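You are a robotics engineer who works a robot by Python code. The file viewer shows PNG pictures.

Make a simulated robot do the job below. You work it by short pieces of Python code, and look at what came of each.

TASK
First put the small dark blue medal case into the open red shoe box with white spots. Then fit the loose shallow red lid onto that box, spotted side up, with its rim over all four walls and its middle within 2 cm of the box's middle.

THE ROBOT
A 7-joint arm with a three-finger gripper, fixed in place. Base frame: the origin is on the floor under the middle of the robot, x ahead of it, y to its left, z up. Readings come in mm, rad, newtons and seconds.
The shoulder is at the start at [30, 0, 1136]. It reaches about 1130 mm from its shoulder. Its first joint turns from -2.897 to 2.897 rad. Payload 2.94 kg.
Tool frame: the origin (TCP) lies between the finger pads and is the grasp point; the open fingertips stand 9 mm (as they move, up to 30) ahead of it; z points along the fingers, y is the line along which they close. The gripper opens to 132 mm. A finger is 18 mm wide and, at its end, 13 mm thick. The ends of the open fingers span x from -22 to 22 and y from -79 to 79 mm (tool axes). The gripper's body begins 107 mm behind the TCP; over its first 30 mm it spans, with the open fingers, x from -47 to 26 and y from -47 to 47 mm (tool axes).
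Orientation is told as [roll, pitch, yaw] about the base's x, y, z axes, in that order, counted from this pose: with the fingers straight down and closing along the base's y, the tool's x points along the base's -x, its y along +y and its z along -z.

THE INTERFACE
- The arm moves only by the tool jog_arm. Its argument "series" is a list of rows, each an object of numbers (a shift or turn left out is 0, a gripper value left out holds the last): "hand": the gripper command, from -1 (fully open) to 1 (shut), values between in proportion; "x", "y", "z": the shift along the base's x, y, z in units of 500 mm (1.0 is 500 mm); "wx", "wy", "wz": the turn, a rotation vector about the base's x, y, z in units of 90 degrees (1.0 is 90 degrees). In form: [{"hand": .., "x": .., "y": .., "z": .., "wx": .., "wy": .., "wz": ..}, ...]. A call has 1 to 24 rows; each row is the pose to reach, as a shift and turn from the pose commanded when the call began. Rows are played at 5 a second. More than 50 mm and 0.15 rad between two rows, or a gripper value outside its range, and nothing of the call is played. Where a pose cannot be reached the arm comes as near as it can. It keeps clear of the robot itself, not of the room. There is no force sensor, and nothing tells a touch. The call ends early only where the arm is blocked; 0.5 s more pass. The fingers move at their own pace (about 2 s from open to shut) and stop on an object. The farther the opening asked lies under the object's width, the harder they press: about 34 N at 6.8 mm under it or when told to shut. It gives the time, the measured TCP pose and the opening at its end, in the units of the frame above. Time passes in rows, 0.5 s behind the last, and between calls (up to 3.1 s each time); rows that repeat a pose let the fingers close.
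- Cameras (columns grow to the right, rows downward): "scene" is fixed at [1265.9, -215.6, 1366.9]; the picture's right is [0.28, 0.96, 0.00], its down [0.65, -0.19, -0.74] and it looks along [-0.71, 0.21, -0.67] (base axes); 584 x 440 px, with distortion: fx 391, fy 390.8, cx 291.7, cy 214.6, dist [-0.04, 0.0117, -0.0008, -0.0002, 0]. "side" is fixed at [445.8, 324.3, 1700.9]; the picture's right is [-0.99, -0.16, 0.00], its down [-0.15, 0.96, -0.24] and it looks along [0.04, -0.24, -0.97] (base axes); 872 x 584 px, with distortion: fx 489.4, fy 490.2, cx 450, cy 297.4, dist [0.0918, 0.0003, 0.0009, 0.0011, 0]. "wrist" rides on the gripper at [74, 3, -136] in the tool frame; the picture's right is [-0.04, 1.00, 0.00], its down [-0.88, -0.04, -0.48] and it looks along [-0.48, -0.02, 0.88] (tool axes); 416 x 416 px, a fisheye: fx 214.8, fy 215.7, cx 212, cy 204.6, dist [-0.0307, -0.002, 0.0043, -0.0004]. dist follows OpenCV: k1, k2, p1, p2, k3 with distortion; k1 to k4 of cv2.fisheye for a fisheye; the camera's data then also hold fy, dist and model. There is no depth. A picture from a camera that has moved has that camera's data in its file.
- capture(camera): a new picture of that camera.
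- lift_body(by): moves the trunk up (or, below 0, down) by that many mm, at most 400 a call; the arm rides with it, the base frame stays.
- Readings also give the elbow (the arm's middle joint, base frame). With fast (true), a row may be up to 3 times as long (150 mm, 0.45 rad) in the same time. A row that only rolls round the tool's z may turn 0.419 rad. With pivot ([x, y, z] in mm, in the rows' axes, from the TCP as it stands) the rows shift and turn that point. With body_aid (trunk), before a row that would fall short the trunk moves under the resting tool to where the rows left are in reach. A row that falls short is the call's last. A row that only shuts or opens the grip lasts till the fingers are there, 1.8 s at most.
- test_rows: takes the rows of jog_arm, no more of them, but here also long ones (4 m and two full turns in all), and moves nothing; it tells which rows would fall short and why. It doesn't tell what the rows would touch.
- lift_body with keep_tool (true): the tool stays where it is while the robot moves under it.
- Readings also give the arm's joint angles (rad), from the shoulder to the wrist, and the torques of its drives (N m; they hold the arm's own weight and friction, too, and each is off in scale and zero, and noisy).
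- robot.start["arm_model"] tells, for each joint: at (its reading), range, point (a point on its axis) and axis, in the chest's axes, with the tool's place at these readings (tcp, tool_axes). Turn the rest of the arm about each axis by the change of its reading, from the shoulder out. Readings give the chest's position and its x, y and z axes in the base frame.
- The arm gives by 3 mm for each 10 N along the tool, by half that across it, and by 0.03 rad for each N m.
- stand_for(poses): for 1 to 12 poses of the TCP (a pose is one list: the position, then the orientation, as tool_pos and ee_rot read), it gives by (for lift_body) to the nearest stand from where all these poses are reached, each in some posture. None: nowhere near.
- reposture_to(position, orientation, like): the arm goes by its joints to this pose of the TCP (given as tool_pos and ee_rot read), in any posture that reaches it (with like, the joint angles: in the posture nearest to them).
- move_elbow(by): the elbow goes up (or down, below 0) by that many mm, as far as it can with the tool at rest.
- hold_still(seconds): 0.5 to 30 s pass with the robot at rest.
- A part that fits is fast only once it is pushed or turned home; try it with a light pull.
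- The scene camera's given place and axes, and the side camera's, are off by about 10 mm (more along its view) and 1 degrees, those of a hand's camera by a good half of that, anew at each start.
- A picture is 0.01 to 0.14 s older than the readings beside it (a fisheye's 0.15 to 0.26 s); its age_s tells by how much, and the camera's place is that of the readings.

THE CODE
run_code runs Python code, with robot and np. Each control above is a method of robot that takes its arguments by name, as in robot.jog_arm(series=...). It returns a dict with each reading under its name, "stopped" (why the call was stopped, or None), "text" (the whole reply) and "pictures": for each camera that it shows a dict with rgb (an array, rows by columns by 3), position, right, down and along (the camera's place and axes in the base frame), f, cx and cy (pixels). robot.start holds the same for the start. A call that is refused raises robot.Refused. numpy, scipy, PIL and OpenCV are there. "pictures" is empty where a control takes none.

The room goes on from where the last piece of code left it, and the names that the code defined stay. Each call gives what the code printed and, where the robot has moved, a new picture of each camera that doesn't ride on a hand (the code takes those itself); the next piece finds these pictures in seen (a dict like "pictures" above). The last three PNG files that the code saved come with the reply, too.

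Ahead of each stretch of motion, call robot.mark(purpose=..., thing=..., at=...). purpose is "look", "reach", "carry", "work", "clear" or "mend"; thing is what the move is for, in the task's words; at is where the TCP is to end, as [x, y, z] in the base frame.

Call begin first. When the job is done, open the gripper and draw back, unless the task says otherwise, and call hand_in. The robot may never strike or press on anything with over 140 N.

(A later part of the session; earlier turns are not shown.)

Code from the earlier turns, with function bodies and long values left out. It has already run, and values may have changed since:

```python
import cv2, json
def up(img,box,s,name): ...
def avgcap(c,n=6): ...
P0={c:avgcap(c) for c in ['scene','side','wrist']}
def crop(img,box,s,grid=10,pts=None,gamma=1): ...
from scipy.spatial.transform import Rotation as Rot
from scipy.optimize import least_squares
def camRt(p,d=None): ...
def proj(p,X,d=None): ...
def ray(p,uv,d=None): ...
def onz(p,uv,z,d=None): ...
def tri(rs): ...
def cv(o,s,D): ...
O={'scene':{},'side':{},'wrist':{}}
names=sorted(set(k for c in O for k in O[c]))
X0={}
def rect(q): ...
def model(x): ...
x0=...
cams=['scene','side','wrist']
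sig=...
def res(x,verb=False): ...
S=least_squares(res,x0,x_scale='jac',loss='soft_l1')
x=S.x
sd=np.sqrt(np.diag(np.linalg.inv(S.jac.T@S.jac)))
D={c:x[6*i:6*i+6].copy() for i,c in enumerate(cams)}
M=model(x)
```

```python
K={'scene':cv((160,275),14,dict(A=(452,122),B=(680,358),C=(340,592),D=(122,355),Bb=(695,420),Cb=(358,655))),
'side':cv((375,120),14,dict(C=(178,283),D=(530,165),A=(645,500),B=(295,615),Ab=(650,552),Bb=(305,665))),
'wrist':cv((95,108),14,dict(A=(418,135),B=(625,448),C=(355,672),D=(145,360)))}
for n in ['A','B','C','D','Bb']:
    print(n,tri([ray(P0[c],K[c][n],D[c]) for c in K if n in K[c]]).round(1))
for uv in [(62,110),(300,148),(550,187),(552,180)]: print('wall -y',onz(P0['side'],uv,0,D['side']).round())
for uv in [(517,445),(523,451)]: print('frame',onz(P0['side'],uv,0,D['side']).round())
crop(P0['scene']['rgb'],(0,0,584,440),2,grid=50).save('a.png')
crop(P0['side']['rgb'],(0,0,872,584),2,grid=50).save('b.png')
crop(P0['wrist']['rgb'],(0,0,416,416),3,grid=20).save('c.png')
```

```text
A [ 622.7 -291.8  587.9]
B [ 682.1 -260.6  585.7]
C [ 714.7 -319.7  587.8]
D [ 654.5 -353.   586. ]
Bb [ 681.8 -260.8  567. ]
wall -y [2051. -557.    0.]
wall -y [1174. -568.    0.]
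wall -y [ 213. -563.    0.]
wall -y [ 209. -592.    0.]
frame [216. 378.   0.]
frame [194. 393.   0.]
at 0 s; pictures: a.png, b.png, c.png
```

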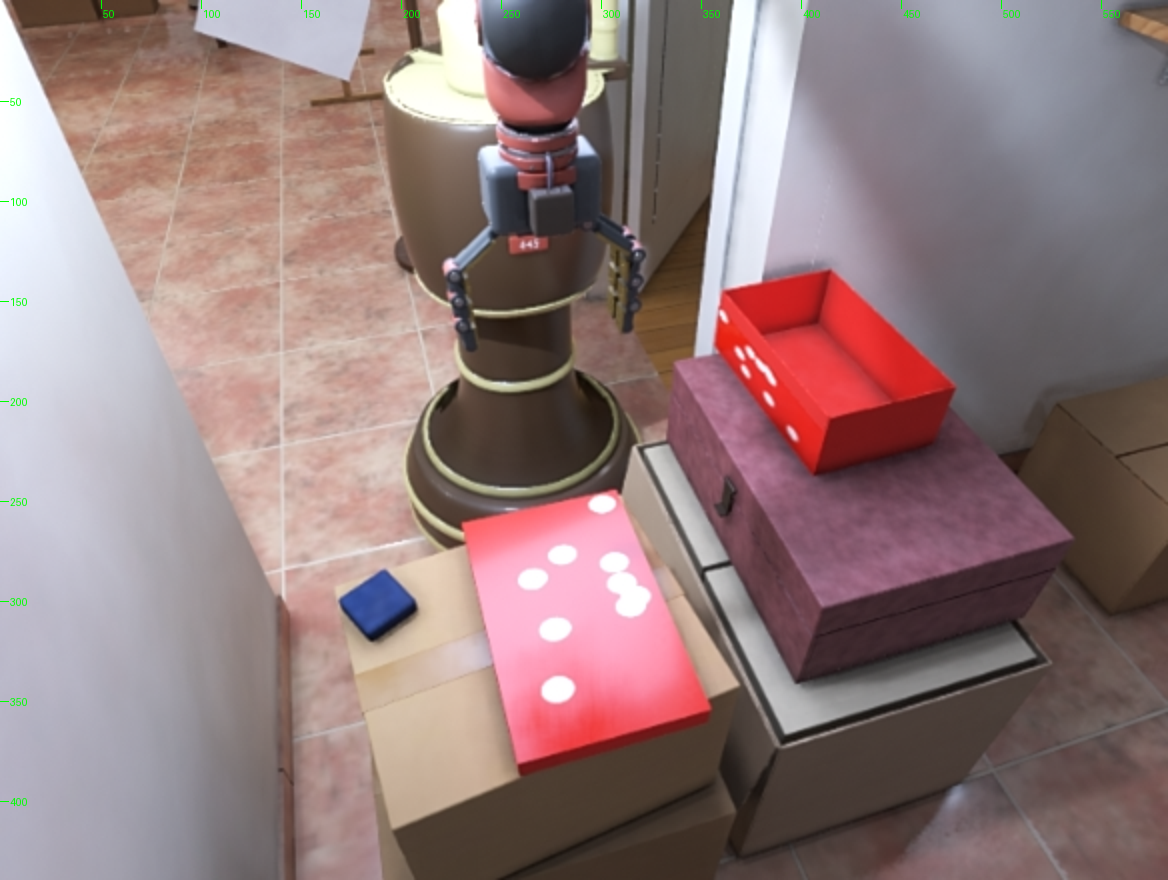

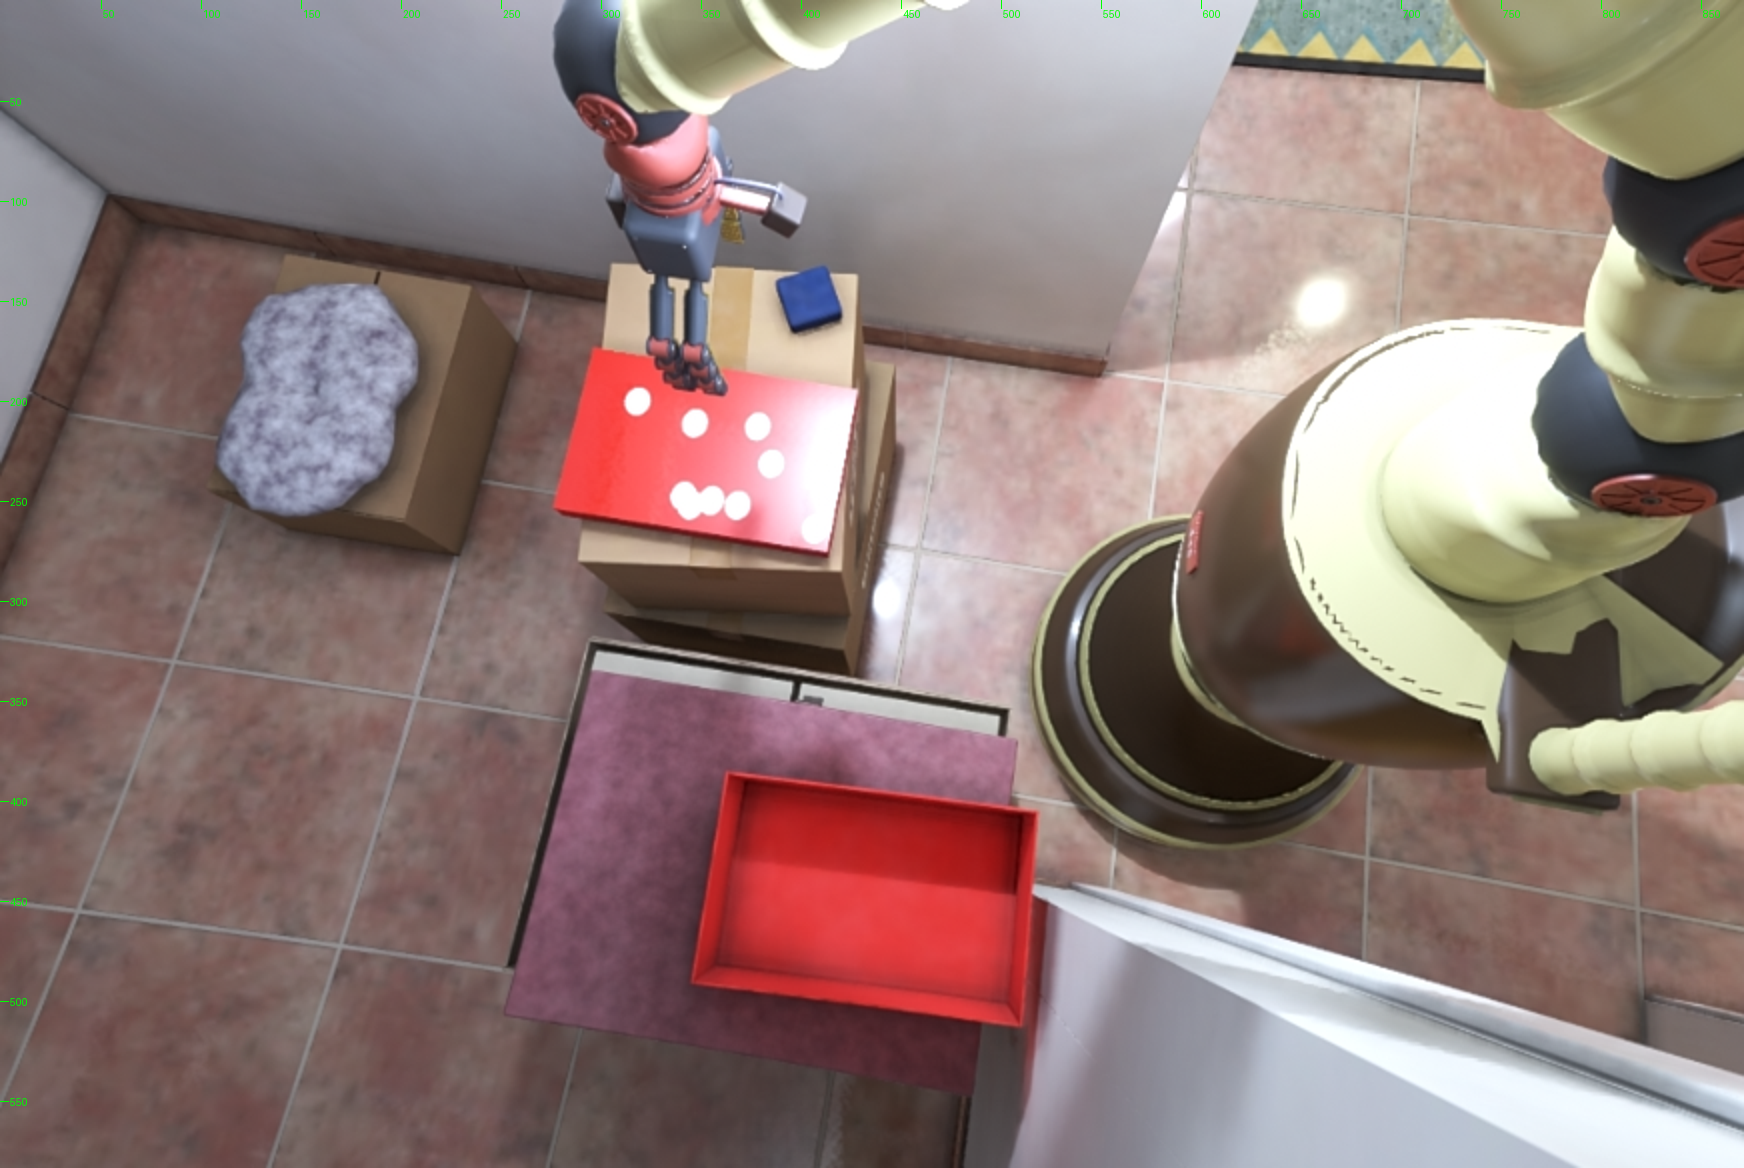

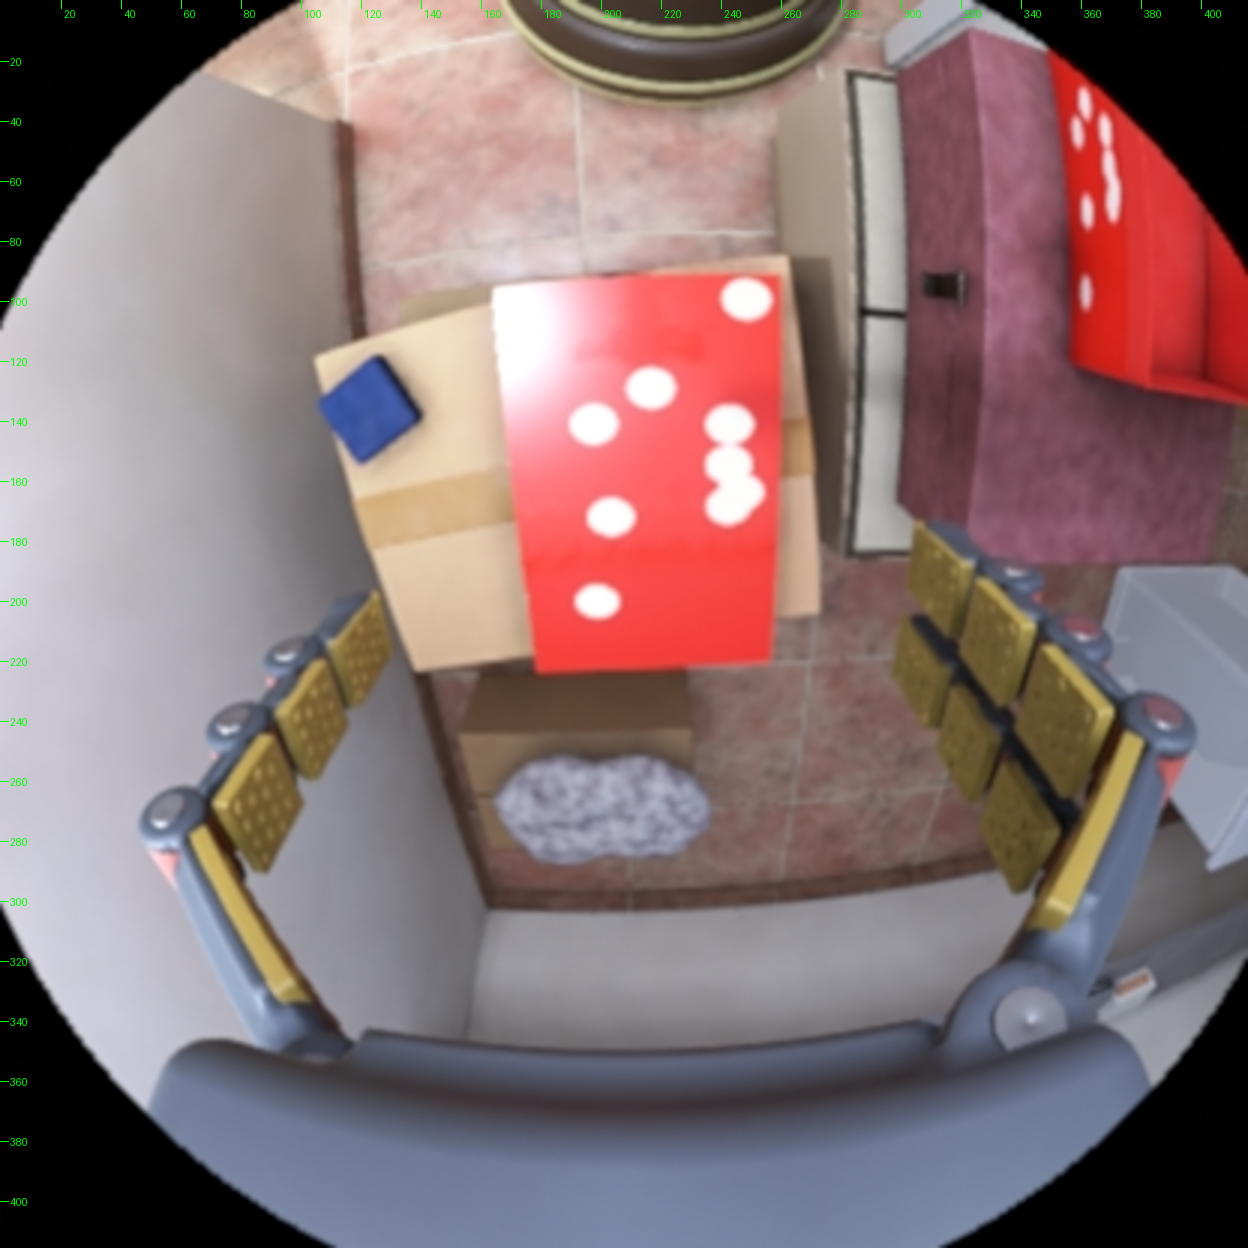

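```python
R0=np.diag([-1.,1,-1])
def Rt(rpy): return Rot.from_euler('xyz',rpy).as_matrix()@R0
def rpy(R): return Rot.from_matrix(R@R0.T).as_euler('xyz')
def Rz(a): return Rot.from_euler('z',a,degrees=True).as_matrix()
def Rdown(yaw,tilt=0,taz=0):
    ax=np.array([np.sin(np.radians(taz)),-np.cos(np.radians(taz)),0])
    return Rot.from_rotvec(ax*np.radians(tilt)).as_matrix()@Rz(yaw)@R0
def Rside(psi,pitch=0):
    c,s=np.cos(np.radians(psi)),np.sin(np.radians(psi));cp,sp=np.cos(np.radians(pitch)),np.sin(np.radians(pitch))
    z=np.array([c*cp,s*cp,-sp]);xx=np.array([-s,c,0]);return np.stack([xx,np.cross(z,xx),z],1)
AM=robot.start['arm_model']
def fk(q,chest=np.array(robot.start['chest position']),ax=np.array(robot.start['chest axes'])):
    R=np.eye(3);t=np.zeros(3);pts=[]
    for i in range(7):
        a=np.array(AM['axis'][i]);p=np.array(AM['point'][i]);pts.append(R@p+t)
        Ri=Rot.from_rotvec(a/np.linalg.norm(a)*(q[i]-AM['at'][i])).as_matrix()
        t=t+R@(p-Ri@p);R=R@Ri
    tcp=R@np.array(AM['tcp'])+t;Rr=R@np.array(AM['tool_axes']).T
    return chest+ax.T@tcp,ax.T@Rr,np.array([chest+ax.T@p for p in pts])
rg=np.array(AM['range'])
def ik(p,R,q0):
    def f(q):
        a,b,_=fk(q);return np.r_[a-p,200*Rot.from_matrix(b@R.T).as_rotvec(),.5*(q-q0)]
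    s=least_squares(f,np.clip(q0,rg[:,0]+1e-3,rg[:,1]-1e-3),bounds=(rg[:,0],rg[:,1]));return s.x,np.linalg.norm(s.fun[:6])
q=np.array(AM['at']);print(fk(q)[0])
poses={'case':([668,-306,595],Rdown(28)),'box':([470,386,620],Rdown(2)),'push0':([897,-40,585],Rdown(18,15,0)),'push1':([780,-270,585],Rdown(-30,15,-48)),
'pre':([520,-280,640],Rside(42,30)),'pinch':([550,-255,580],Rside(42)),'mid':([520,0,800],Rside(70)),'place':([474,265,722],Rside(92,11))}
for k,(p,R) in poses.items():
    q,e=ik(np.array(p),R,q);print(k,q.round(2),round(e,1),'wrist',fk(q)[2][5].round(),'elbow',fk(q)[2][3].round())
    r=robot.stand_for(poses=[list(map(float,p))+rpy(R).tolist()]);print('   ',r['text'])
r=robot.stand_for(poses=[list(map(float,p))+rpy(R).tolist() for p,R in poses.values()]);print(r['text'])
Ts=np.array(robot.start['tool_pos']);Rs=Rt(robot.start['ee_rot'])
tips=np.array([[9,-66,9],[-9,-66,9],[22,66,9],[4,66,9],[-4,66,9],[-22,66,9],[9,-79,9],[-9,-79,9],[22,79,9],[-22,79,9]])
W=Ts+tips@Rs.T
crop(P0['scene']['rgb'],(210,100,335,190),8,pts=proj(P0['scene'],W,D['scene'])).save('a.png')
crop(P0['side']['rgb'],(310,90,410,210),8,pts=proj(P0['side'],W,D['side'])).save('b.png')
crop(P0['wrist']['rgb'],(60,160,400,300),4,pts=proj(P0['wrist'],W,D['wrist']),grid=20).save('c.png')
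```

```text
[668.46  -82.089 944.375]
case [ 0.45  1.2   0.39  0.92  0.    0.63 -0.94] 0.0 wrist [ 668. -306.  863.] elbow [ 418. -186. 1172.]
    by: -200.0
box [-0.72  0.88  0.58  1.31  0.    0.36  0.68] 0.0 wrist [470. 386. 888.] elbow [ 330.  264. 1259.]
    by: 0.0
push0 [ 0.05  1.64  0.06  0.5   0.02  0.69 -0.38] 0.0 wrist [828. -40. 844.] elbow [ 469.  -22. 1051.]
    by: -200.0
push1 [ 0.3   1.32  0.34  0.77 -0.28  0.5   0.45] 0.0 wrist [ 734. -219.  844.] elbow [ 446. -129. 1129.]
    by: -200.0
pre [ 0.94  0.9   1.07  0.84  1.29  1.11 -1.2 ] 0.0 wrist [ 348. -435.  774.] elbow [ 245. -294. 1150.]
    by: 0.0
pinch [ 0.93  1.57  0.74  0.48  1.48  1.6  -1.22] 0.0 wrist [ 351. -434.  580.] elbow [ 244. -289.  954.]
    by: -200.0
mid [ 0.56  0.79  1.01  1.19  1.36  1.6  -1.42] 0.0 wrist [ 428. -252.  800.] elbow [ 340. -196. 1201.]
    by: 0.0
place [-0.    0.84  1.04  1.16  1.52  1.38 -1.46] 0.0 wrist [483.   2. 773.] elbow [ 397.    2. 1179.]
    by: 0.0
by: -200.0
at 0 s; pictures: scene, side, a.png, b.png, c.png
```

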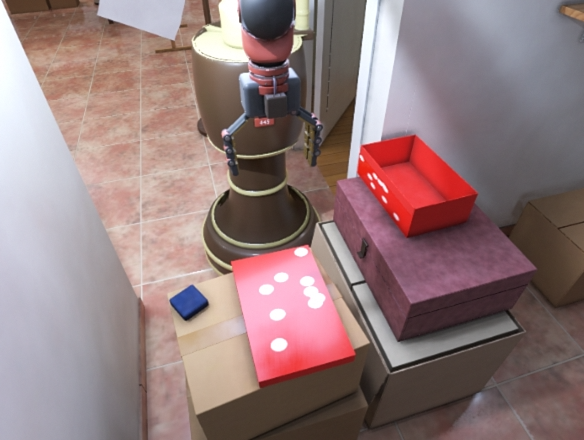

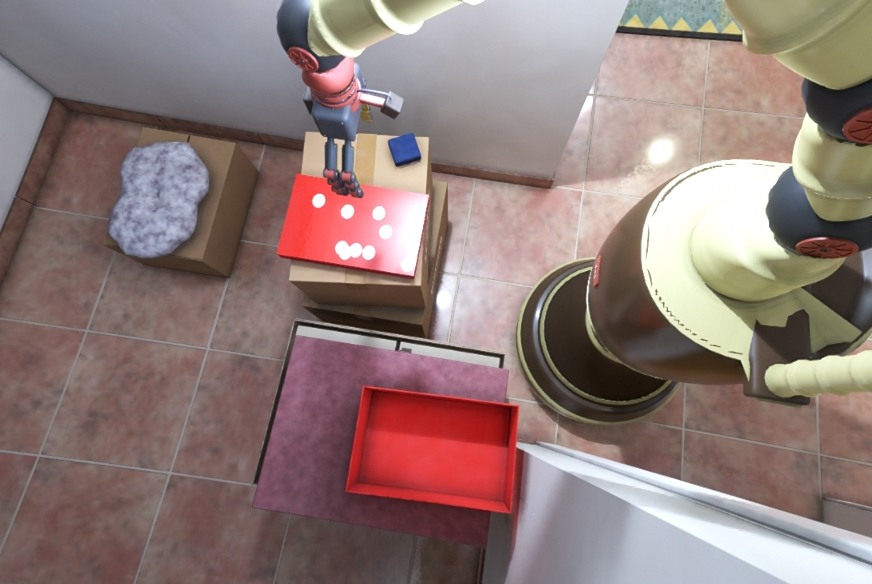

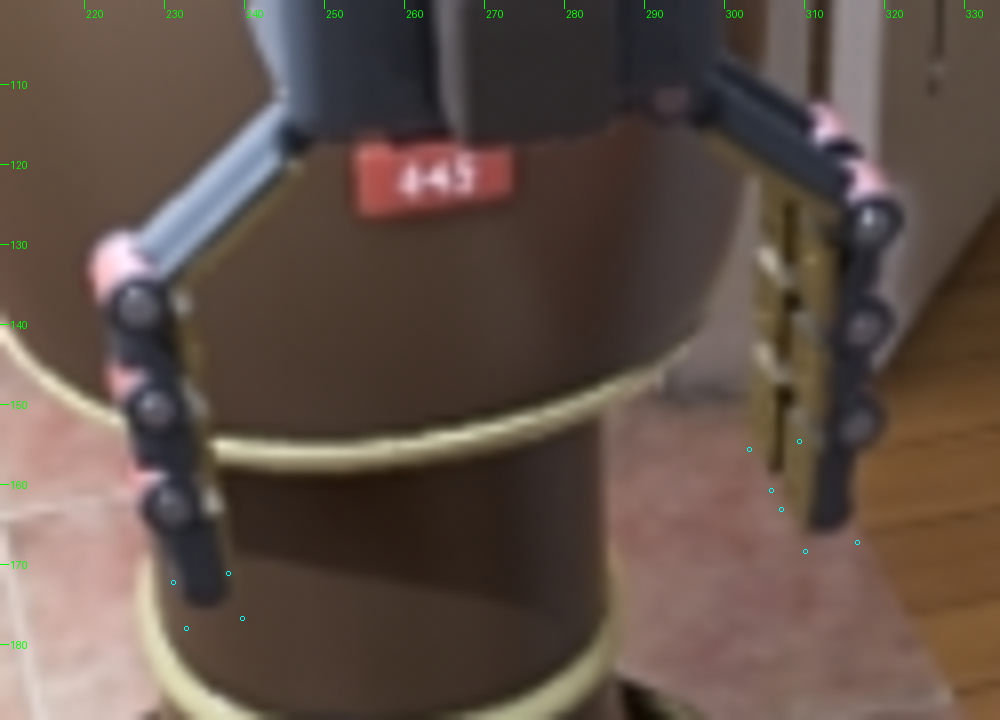

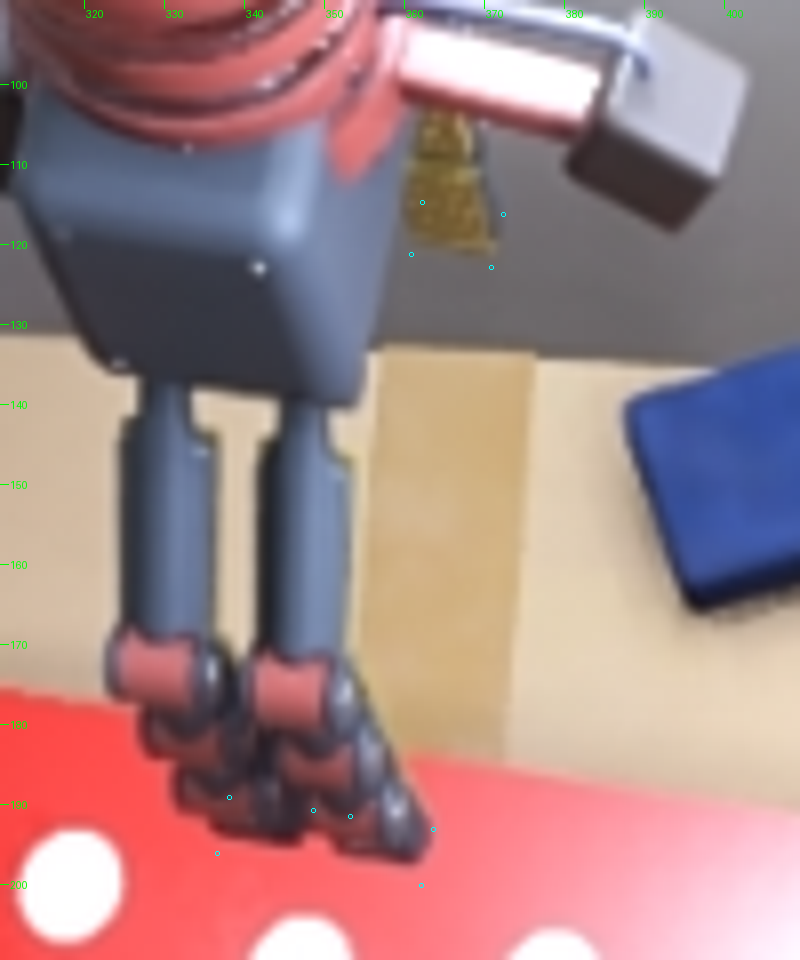

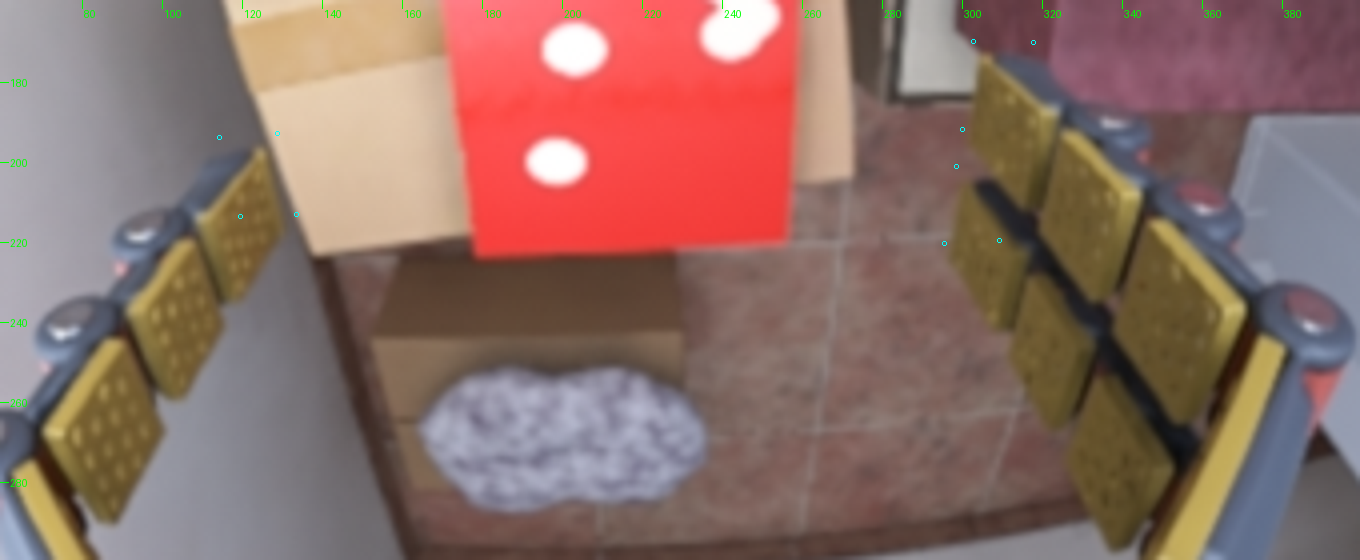

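```python
from scipy.spatial.transform import Slerp
from scipy.interpolate import CubicSpline, PchipInterpolator
cmd={'p':np.array(robot.start['tool_pos'],float),'R':Rt([0,0,0]),'h':-1.}
def mkrows(seq):
    rows=[]
    for p,R,h in seq:
        d=(np.array(p)-cmd['p'])/500; w=Rot.from_matrix(R@cmd['R'].T).as_rotvec()/(np.pi/2)
        rows.append(dict(hand=float(h),x=float(d[0]),y=float(d[1]),z=float(d[2]),wx=float(w[0]),wy=float(w[1]),wz=float(w[2])))
    return rows
def path(wps,step=42,astep=.125,ease=True,nmin=1):
    """smooth path from the commanded pose through waypoints (p,R,hand)"""
    w=[(cmd['p'],cmd['R'],cmd['h'])]+[(np.array(p,float),R,h) for p,R,h in wps]
    s=[0]
    for a,b in zip(w,w[1:]):
        s.append(s[-1]+max(np.linalg.norm(b[0]-a[0])/step,Rot.from_matrix(b[1]@a[1].T).magnitude()/astep,1e-3))
    s=np.array(s);Pp=PchipInterpolator(s,np.array([a[0] for a in w]));Sl=Slerp(s,Rot.from_matrix([a[1] for a in w]))
    u=np.linspace(0,s[-1],2000);pp=Pp(u);rr=Sl(u)
    c=np.r_[0,np.cumsum(np.maximum(np.linalg.norm(np.diff(pp,axis=0),axis=1)/step,(rr[1:]*rr[:-1].inv()).magnitude()/astep)+1e-9)]
    n=max(nmin,int(np.ceil(c[-1]+(1 if ease else 0))))
    v=np.ones(n)
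    if ease and n>=3: v[0]=.55;v[-1]=.45
    uu=np.clip(np.interp(np.cumsum(v)/v.sum()*c[-1],c,u),0,s[-1])
    return [(Pp(a),Sl(a).as_matrix(),float(np.interp(a,s,[b[2] for b in w]))) for a in uu]
last={}
def show(r):
    last.update(r)
    print('t',r['time'],'pos',r['tool_pos'],'rot',r['ee_rot'],'gap',r['finger_gap'],'stopped',r['stopped'])
    print('q',r['joint angles'],'tau',r['joint torques'],'chest',r['chest position'])
def play(seq,**k):
    assert len(seq)<=24,len(seq)
    r=robot.jog_arm(series=mkrows(seq),**k);show(r)
    cmd.update(p=np.array(seq[-1][0],float),R=seq[-1][1],h=seq[-1][2])
    print('err',(np.array(r['tool_pos'])-cmd['p']).round(1),Rot.from_matrix(Rt(r['ee_rot'])@cmd['R'].T).as_rotvec().round(4))
    if r['stopped']: print(r['text'])
    return r
def test(seq):
    r=robot.test_rows(series=mkrows(seq));print(r['text']);return r
def hand(g): return 1-2*g/132
_=test([(np.array(p),R,-1) for p,R in [poses['case']]])
_=test([(np.array(p),R,-1) for p,R in [poses['push0'],poses['push1'],poses['pre'],poses['pinch'],poses['mid'],poses['place']]])
```

```text
every row is in reach
every row is in reach
at 0 s; pictures: scene, side
```

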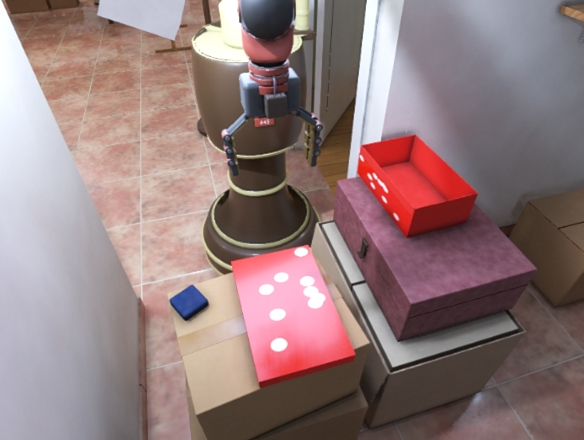

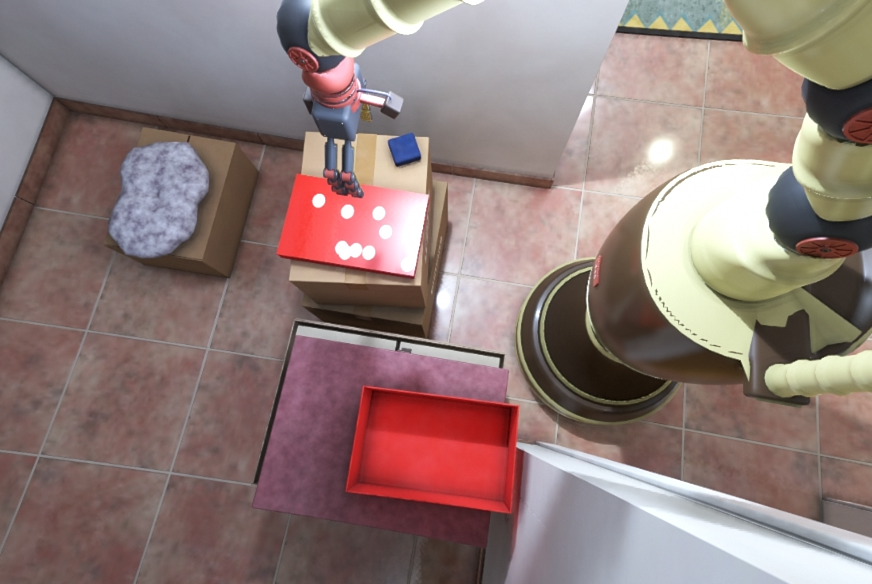

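```python
robot.mark(purpose='reach',thing='small dark blue medal case',at=[668,-306,595])
seq=path([([669,-280,760],Rdown(25),hand(100)),([668.5,-306,680],Rdown(28.2),hand(100))])
print(len(seq));r=play(seq)
P1={c:avgcap(c,4) for c in cams};S1=dict(r)
crop(P1['wrist']['rgb'],(0,0,416,416),3,grid=20,pts=proj(P1['wrist'],np.array([M[k] for k in M if k[0] in 'LCs']),D['wrist'])).save('c.png')
```

```text
10
t 3.5 pos [668.4, -305.8, 682.1] rot [0.001, 0.003, 0.495] gap 100.3 stopped None
q [0.449, 0.977, 0.45, 1.042, -0.002, 0.668, -0.941] tau [0.06, -38.07, -24.55, -10.45, 0.02, 0.57, 0.14] chest [7.2, -1.3, 1134.0]
err [-0.1  0.2  2.1] [-0.001  0.003  0.003]
at 3 s; pictures: scene, side, c.png
```

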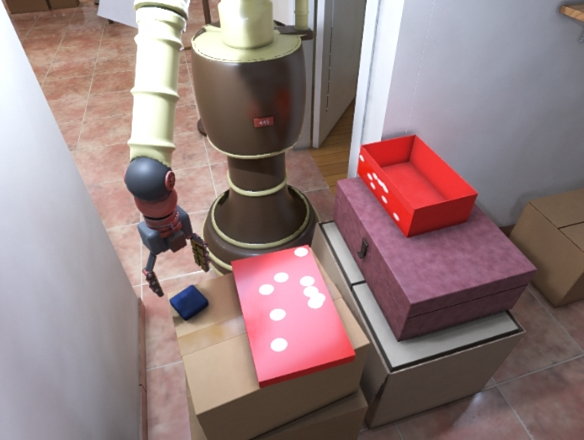

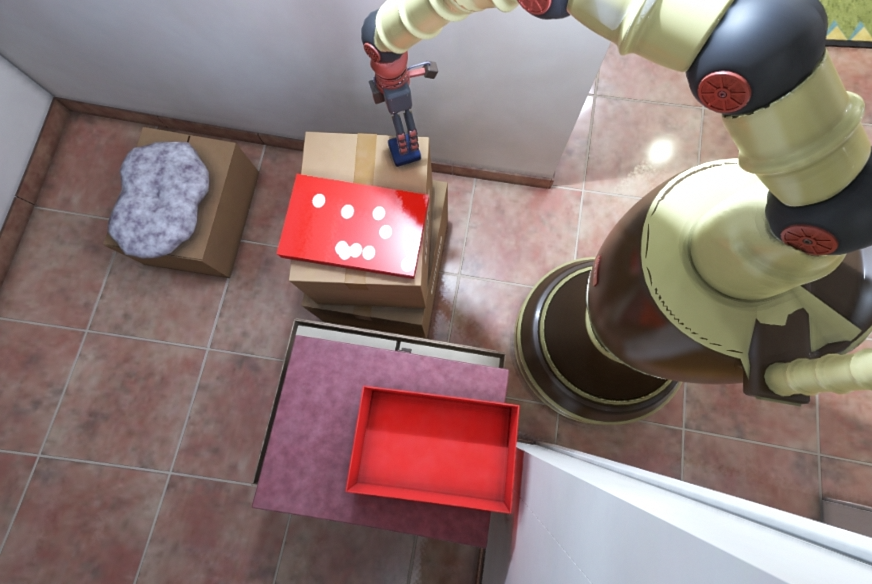

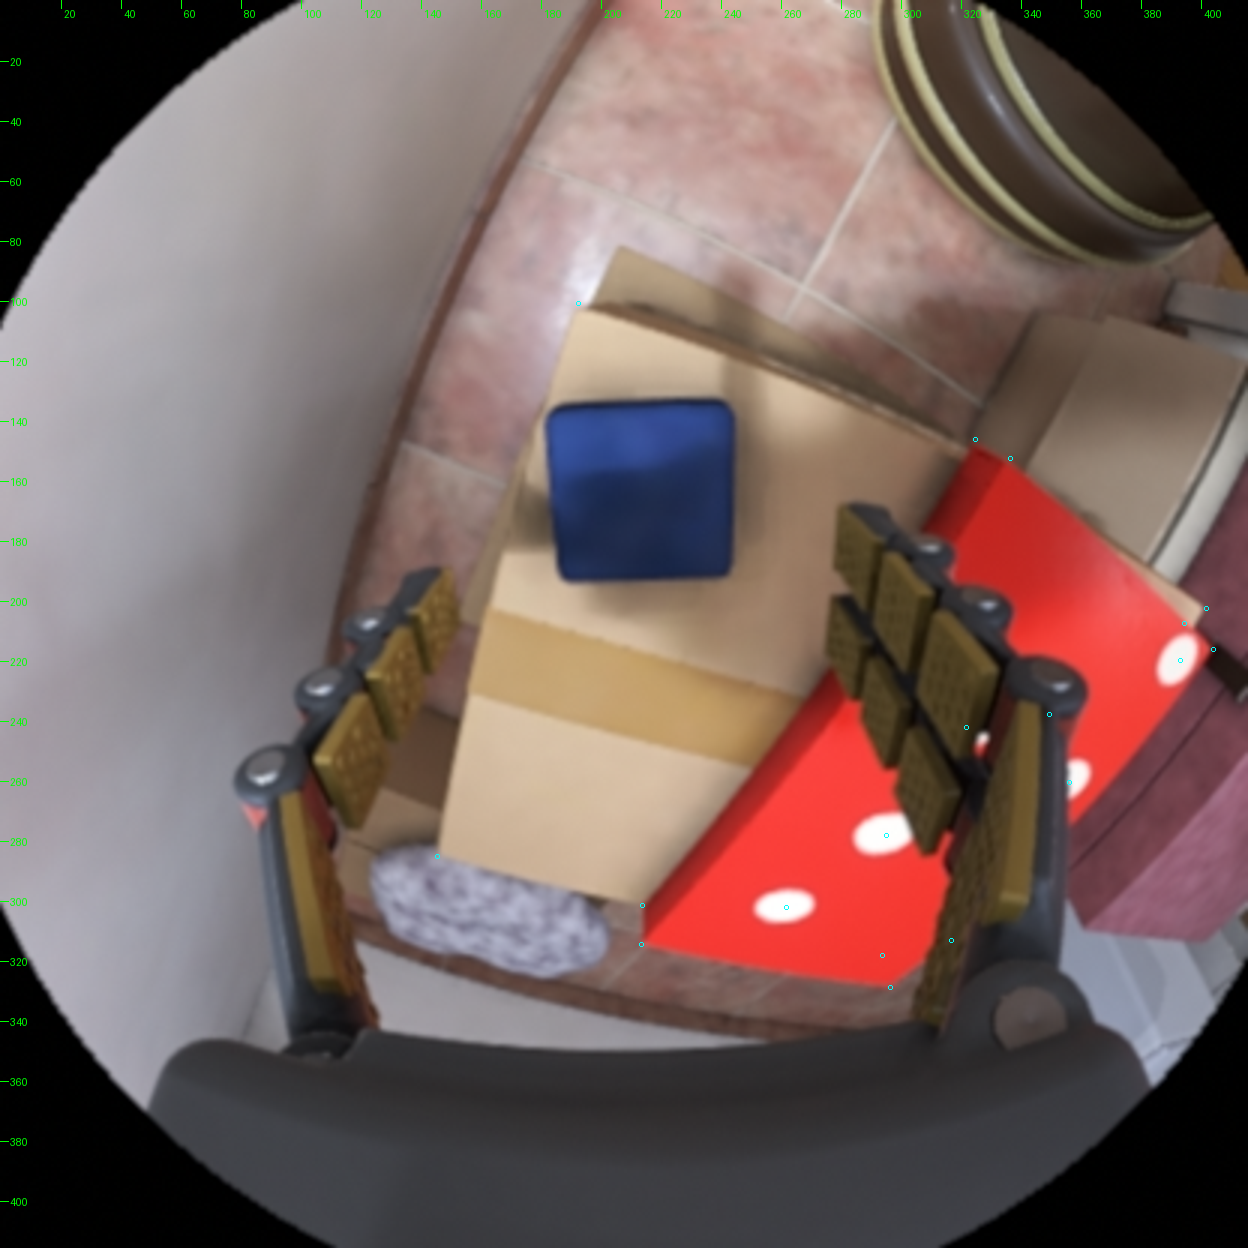

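```python
crop(P1['wrist']['rgb'],(170,85,416,245),6).save('a.png')
crop(P1['wrist']['rgb'],(100,175,330,340),6).save('b.png')
crop(P1['scene']['rgb'],(130,215,230,325),10).save('c.png')
print({k:v for k,v in P1['wrist'].items() if k!='rgb'})
```

```text
{'position': array([ 602.1, -338.8,  817.1]), 'right': array([-0.435,  0.901,  0.001]), 'down': array([0.794, 0.383, 0.473]), 'along': array([ 0.426,  0.206, -0.881]), 'f': 214.8, 'cx': 212.0, 'cy': 204.6, 'fy': 215.7, 'dist': array([-0.031, -0.002,  0.004, -0.   ]), 'model': 'fisheye', 'age_s': 0.195}
at 3 s; pictures: a.png, b.png, c.png
```

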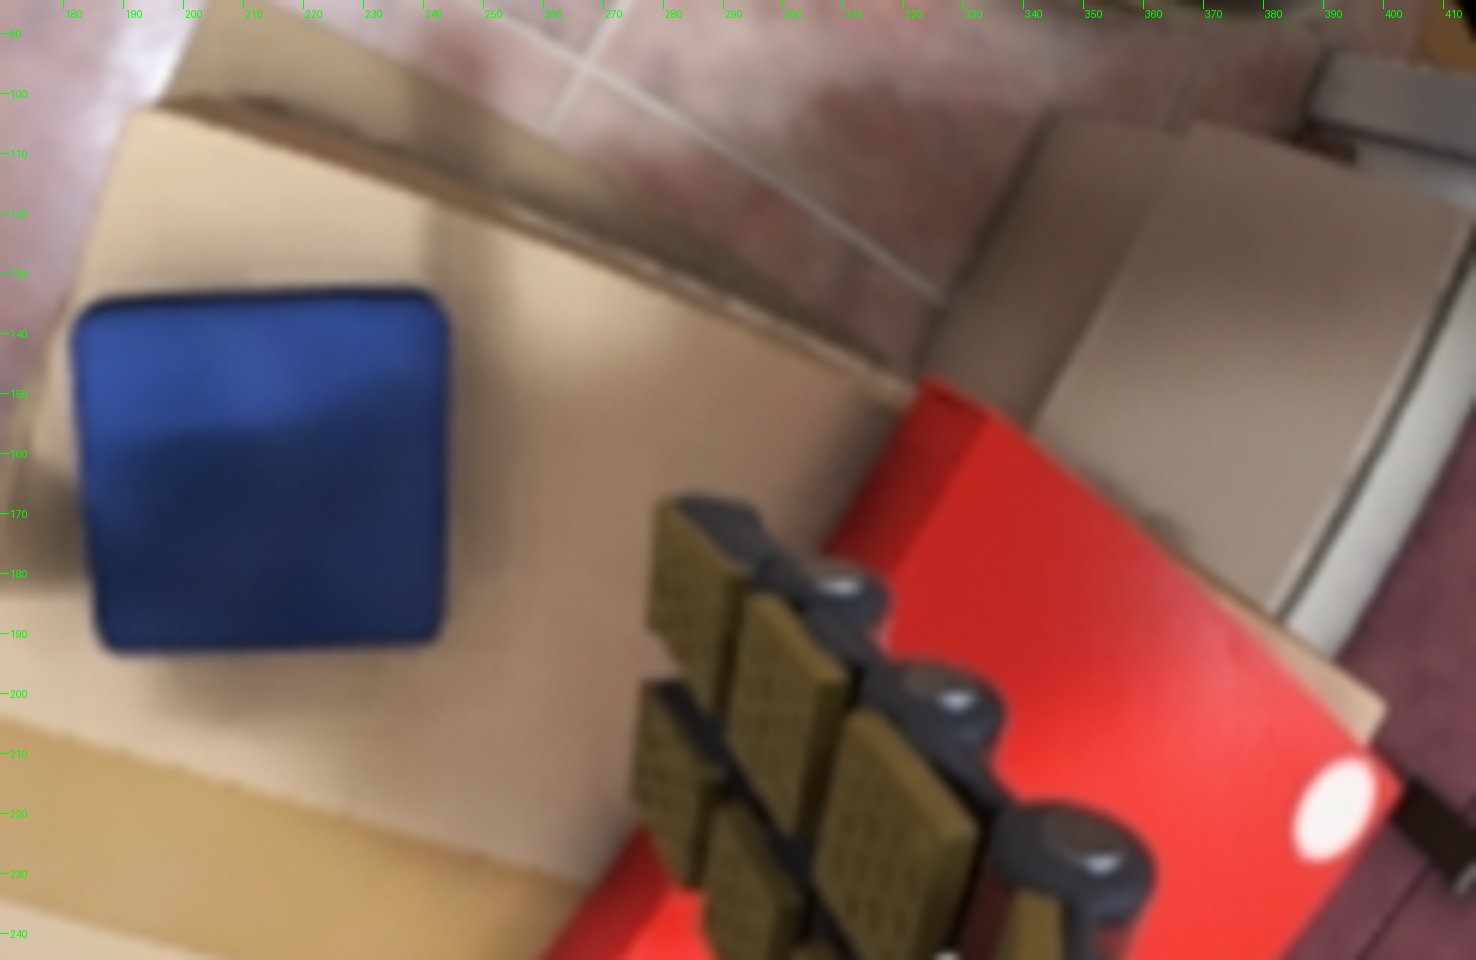

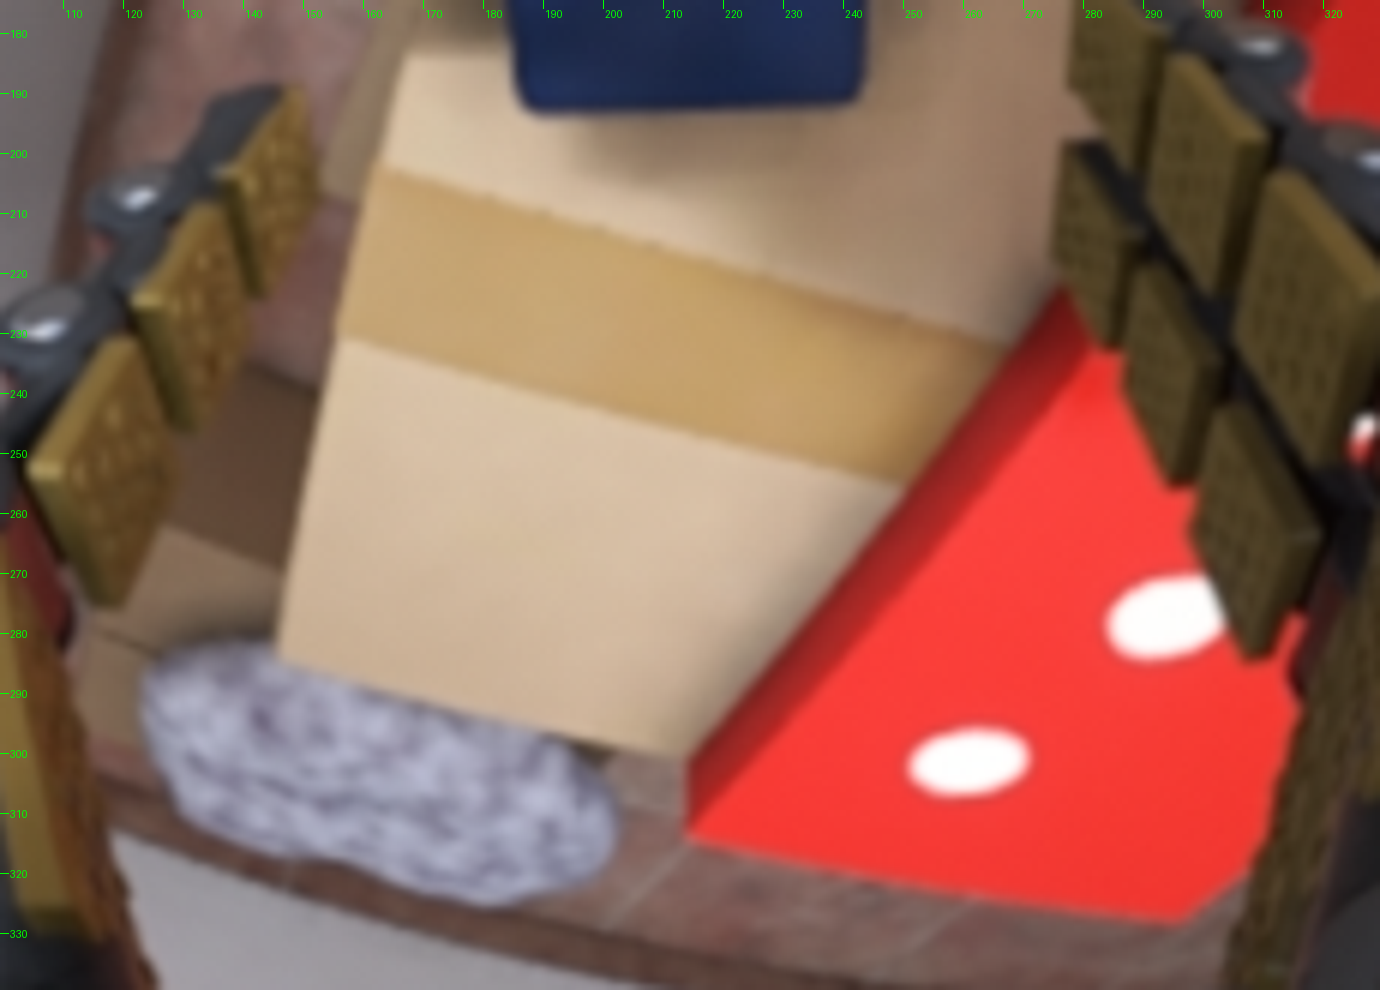

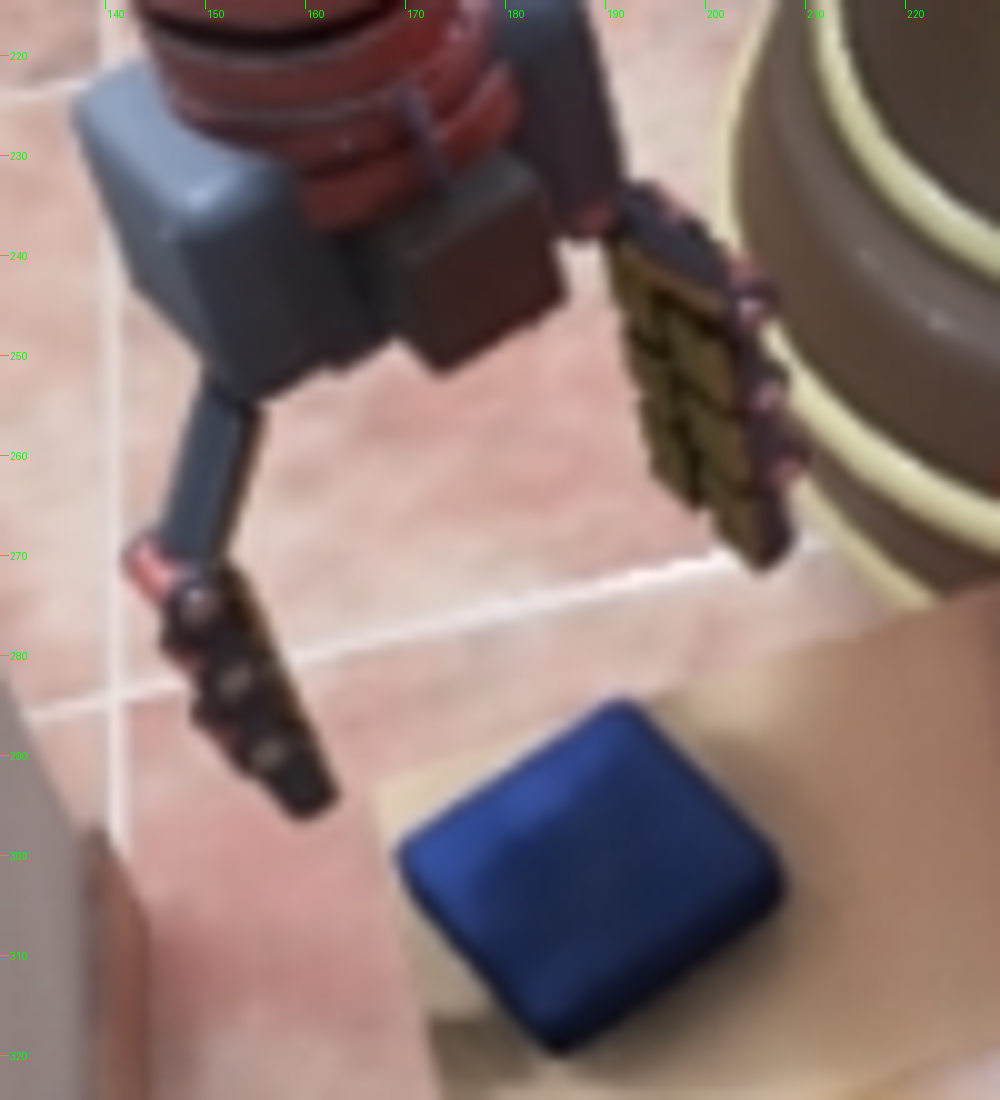

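```python
views=[(c,P0[c],dict(O[c])) for c in cams]
o=cv((170,85),6,dict(C1=(130,107),L1b=(925,371),L1=(991,411),L2=(1402,790),C2=(1387,706),s6=(1335,809),F2=(583,68)))
o.update(cv((100,175),6,dict(C4=(275,657),L4b=(688,761),L4=(687,838),L3=(1183,927),s1=(968,762))))
views.append(('wrist',P1['wrist'],o))
views[0][2]['F1']=cv((130,215),10,dict(a=(116,698)))['a']
views[1][2].update(cv((0,0),2,dict(F1=(1166,381),F2=(917,549))))
views[2][2].update(cv((0,0),3,dict(F1=(347,78),F2=(582,233))))
x1=np.r_[x,onz(P0['side'],views[1][2]['F1'],0)[:2],onz(P0['side'],views[1][2]['F2'],0)[:2],np.zeros(6*12)]
def model2(x):
    M=model(x);M['F1']=np.r_[x[54:56],0];M['F2']=np.r_[x[56:58],0];return M
def res2(x,verb=False):
    M=model2(x);r=[]
    for j,(c,p,o) in enumerate(views):
        i=cams.index(c);d=x[6*i:6*i+6]
        if c=='wrist': d=d+x[58+6*j:64+6*j]
        for n,uv in o.items():
            e=proj(p,M[n],d)[0]-uv; r+=list(e/.4)
            if verb and np.hypot(*e)>.7: print(j,c,n,e.round(2))
    for i,c in enumerate(cams): r+=list(x[6*i:6*i+6]/sig[c])
    r+=list((x[58:].reshape(-1,6)/np.r_[.7,.7,.7,.002,.002,.002]).ravel())
    return np.array(r)
def solve():
    global x1,D,M
    S=least_squares(res2,x1,x_scale='jac',loss='soft_l1');x1=S.x;res2(x1,True)
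    sd=np.sqrt(np.diag(np.linalg.inv(S.jac.T@S.jac)))
    print(x1[:18].reshape(3,6));print(x1[18:42].reshape(4,6));print(sd[18:42].reshape(4,6))
    D={c:x1[6*i:6*i+6].copy() for i,c in enumerate(cams)};M=model2(x1)
solve()
K1=cv((170,85),6,dict(D=(68,300),A=(453,286),B=(443,646),C=(97,659)))
for n in 'ABCD':
    print(n,tri([ray(P0[c],K[c][n],D[c]) for c in K if n in K[c]]+[ray(P1['wrist'],K1[n],D['wrist'])]).round(1))
def toolray(p,S,uv):
    t,v=ray(p,uv,D['wrist']);T=np.array(S['tool_pos']);R=Rt(S['ee_rot']);return R.T@(t-T),R.T@v
def ony(p,S,uv,y):
    t,v=toolray(p,S,uv);return t+v*(y-t[1])/v[1]
for k,uv in cv((170,85),6,dict(a=(657,497),b=(646,630),c=(642,682),d=(632,790))).items(): print(ony(P1['wrist'],S1,uv,50).round(1))
for k,uv in cv((100,175),6,dict(a=(303,88),b=(320,205))).items(): print(ony(P1['wrist'],S1,uv,-50).round(1))
for k,uv in cv((60,160),4,dict(a=(980,55),b=(970,140),c=(960,185),d=(950,258))).items(): print(ony(P0['wrist'],robot.start,uv,66).round(1))
for k,uv in cv((60,160),4,dict(a=(263,148),b=(285,225))).items(): print(ony(P0['wrist'],robot.start,uv,-66).round(1))
```

```text
0 scene L3b [0.14 0.77]
0 scene B4b [-0.69  0.42]
0 scene T4 [ 0.18 -0.72]
1 side L2b [0.78 0.71]
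1 side L3b [0.84 1.22]
1 side B4 [0.08 0.73]
2 wrist L4 [ 0.62 -0.54]
2 wrist B4b [-0.74 -0.28]
2 wrist F1 [-0.03 -2.28]
2 wrist F2 [0.09 1.98]
[[ 3.828 -4.302 -0.843  0.011  0.01  -0.002]
 [ 0.083  1.356 -8.392  0.007  0.001  0.004]
 [ 0.785 -2.181  4.758  0.     0.008  0.001]]
[[ 749.082  -81.876    0.001  330.465  210.629  590.86 ]
 [ 466.494  389.345    0.044  319.409  199.008  690.484]
 [ 748.887 -142.461    0.124  318.398  398.33   559.779]
 [ 578.286  387.112    0.002  496.536  366.186  580.685]]
[[2.749 2.442 0.004 1.323 0.882 3.185]
 [3.887 3.504 0.005 1.424 1.047 3.622]
 [2.756 2.472 0.004 1.299 1.551 3.137]
 [3.777 3.324 0.004 2.071 1.634 3.45 ]]
A [ 620.9 -292.2  582.2]
B [ 681.7 -260.1  581.8]
C [ 714.4 -320.   582.8]
D [ 653.2 -353.6  580.4]
[23.3 50.  18.8]
[ 4.9 50.  19.1]
[-2.5 50.  18.7]
[-18.8  50.   18. ]
[  9.  -50.   20.5]
[ -7.5 -50.   18.3]
[23.5 66.   3.8]
[ 7.  66.   3.2]
[-3.2 66.   4.6]
[-18.9  66.    3.3]
[  9.9 -66.    5.7]
[ -7.8 -66.    6.9]
at 3 s; pictures: none, as the robot has not moved
```

```python
robot.mark(purpose='reach',thing='small dark blue medal case',at=[667.6,-306.5,594])
pc=np.array([667.6,-306.5,594]);Rc=Rdown(28.2)
seq=path([(pc,Rc,hand(90))],step=28)
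seq+=[(pc,Rc,hand(58))]
r=play(seq)
P2={c:avgcap(c,3) for c in cams};S2=dict(r)
crop(P2['wrist']['rgb'],(0,0,416,416),3,grid=20).save('c.png')
crop(P2['scene']['rgb'],(130,235,230,345),8).save('b.png')
```

```text
t 5.9 pos [666.2, -305.0, 595.0] rot [0.006, 0.001, 0.493] gap 70.0 stopped None
q [0.45, 1.155, 0.438, 0.923, 0.002, 0.621, -0.946] tau [0.47, -39.79, -24.27, -9.39, -0.17, 0.44, -0.11] chest [7.3, -1.4, 1133.9]
err [-1.4  1.5  1. ] [0.005 0.004 0.001]
at 6 s; pictures: scene, side, c.png, b.png
```

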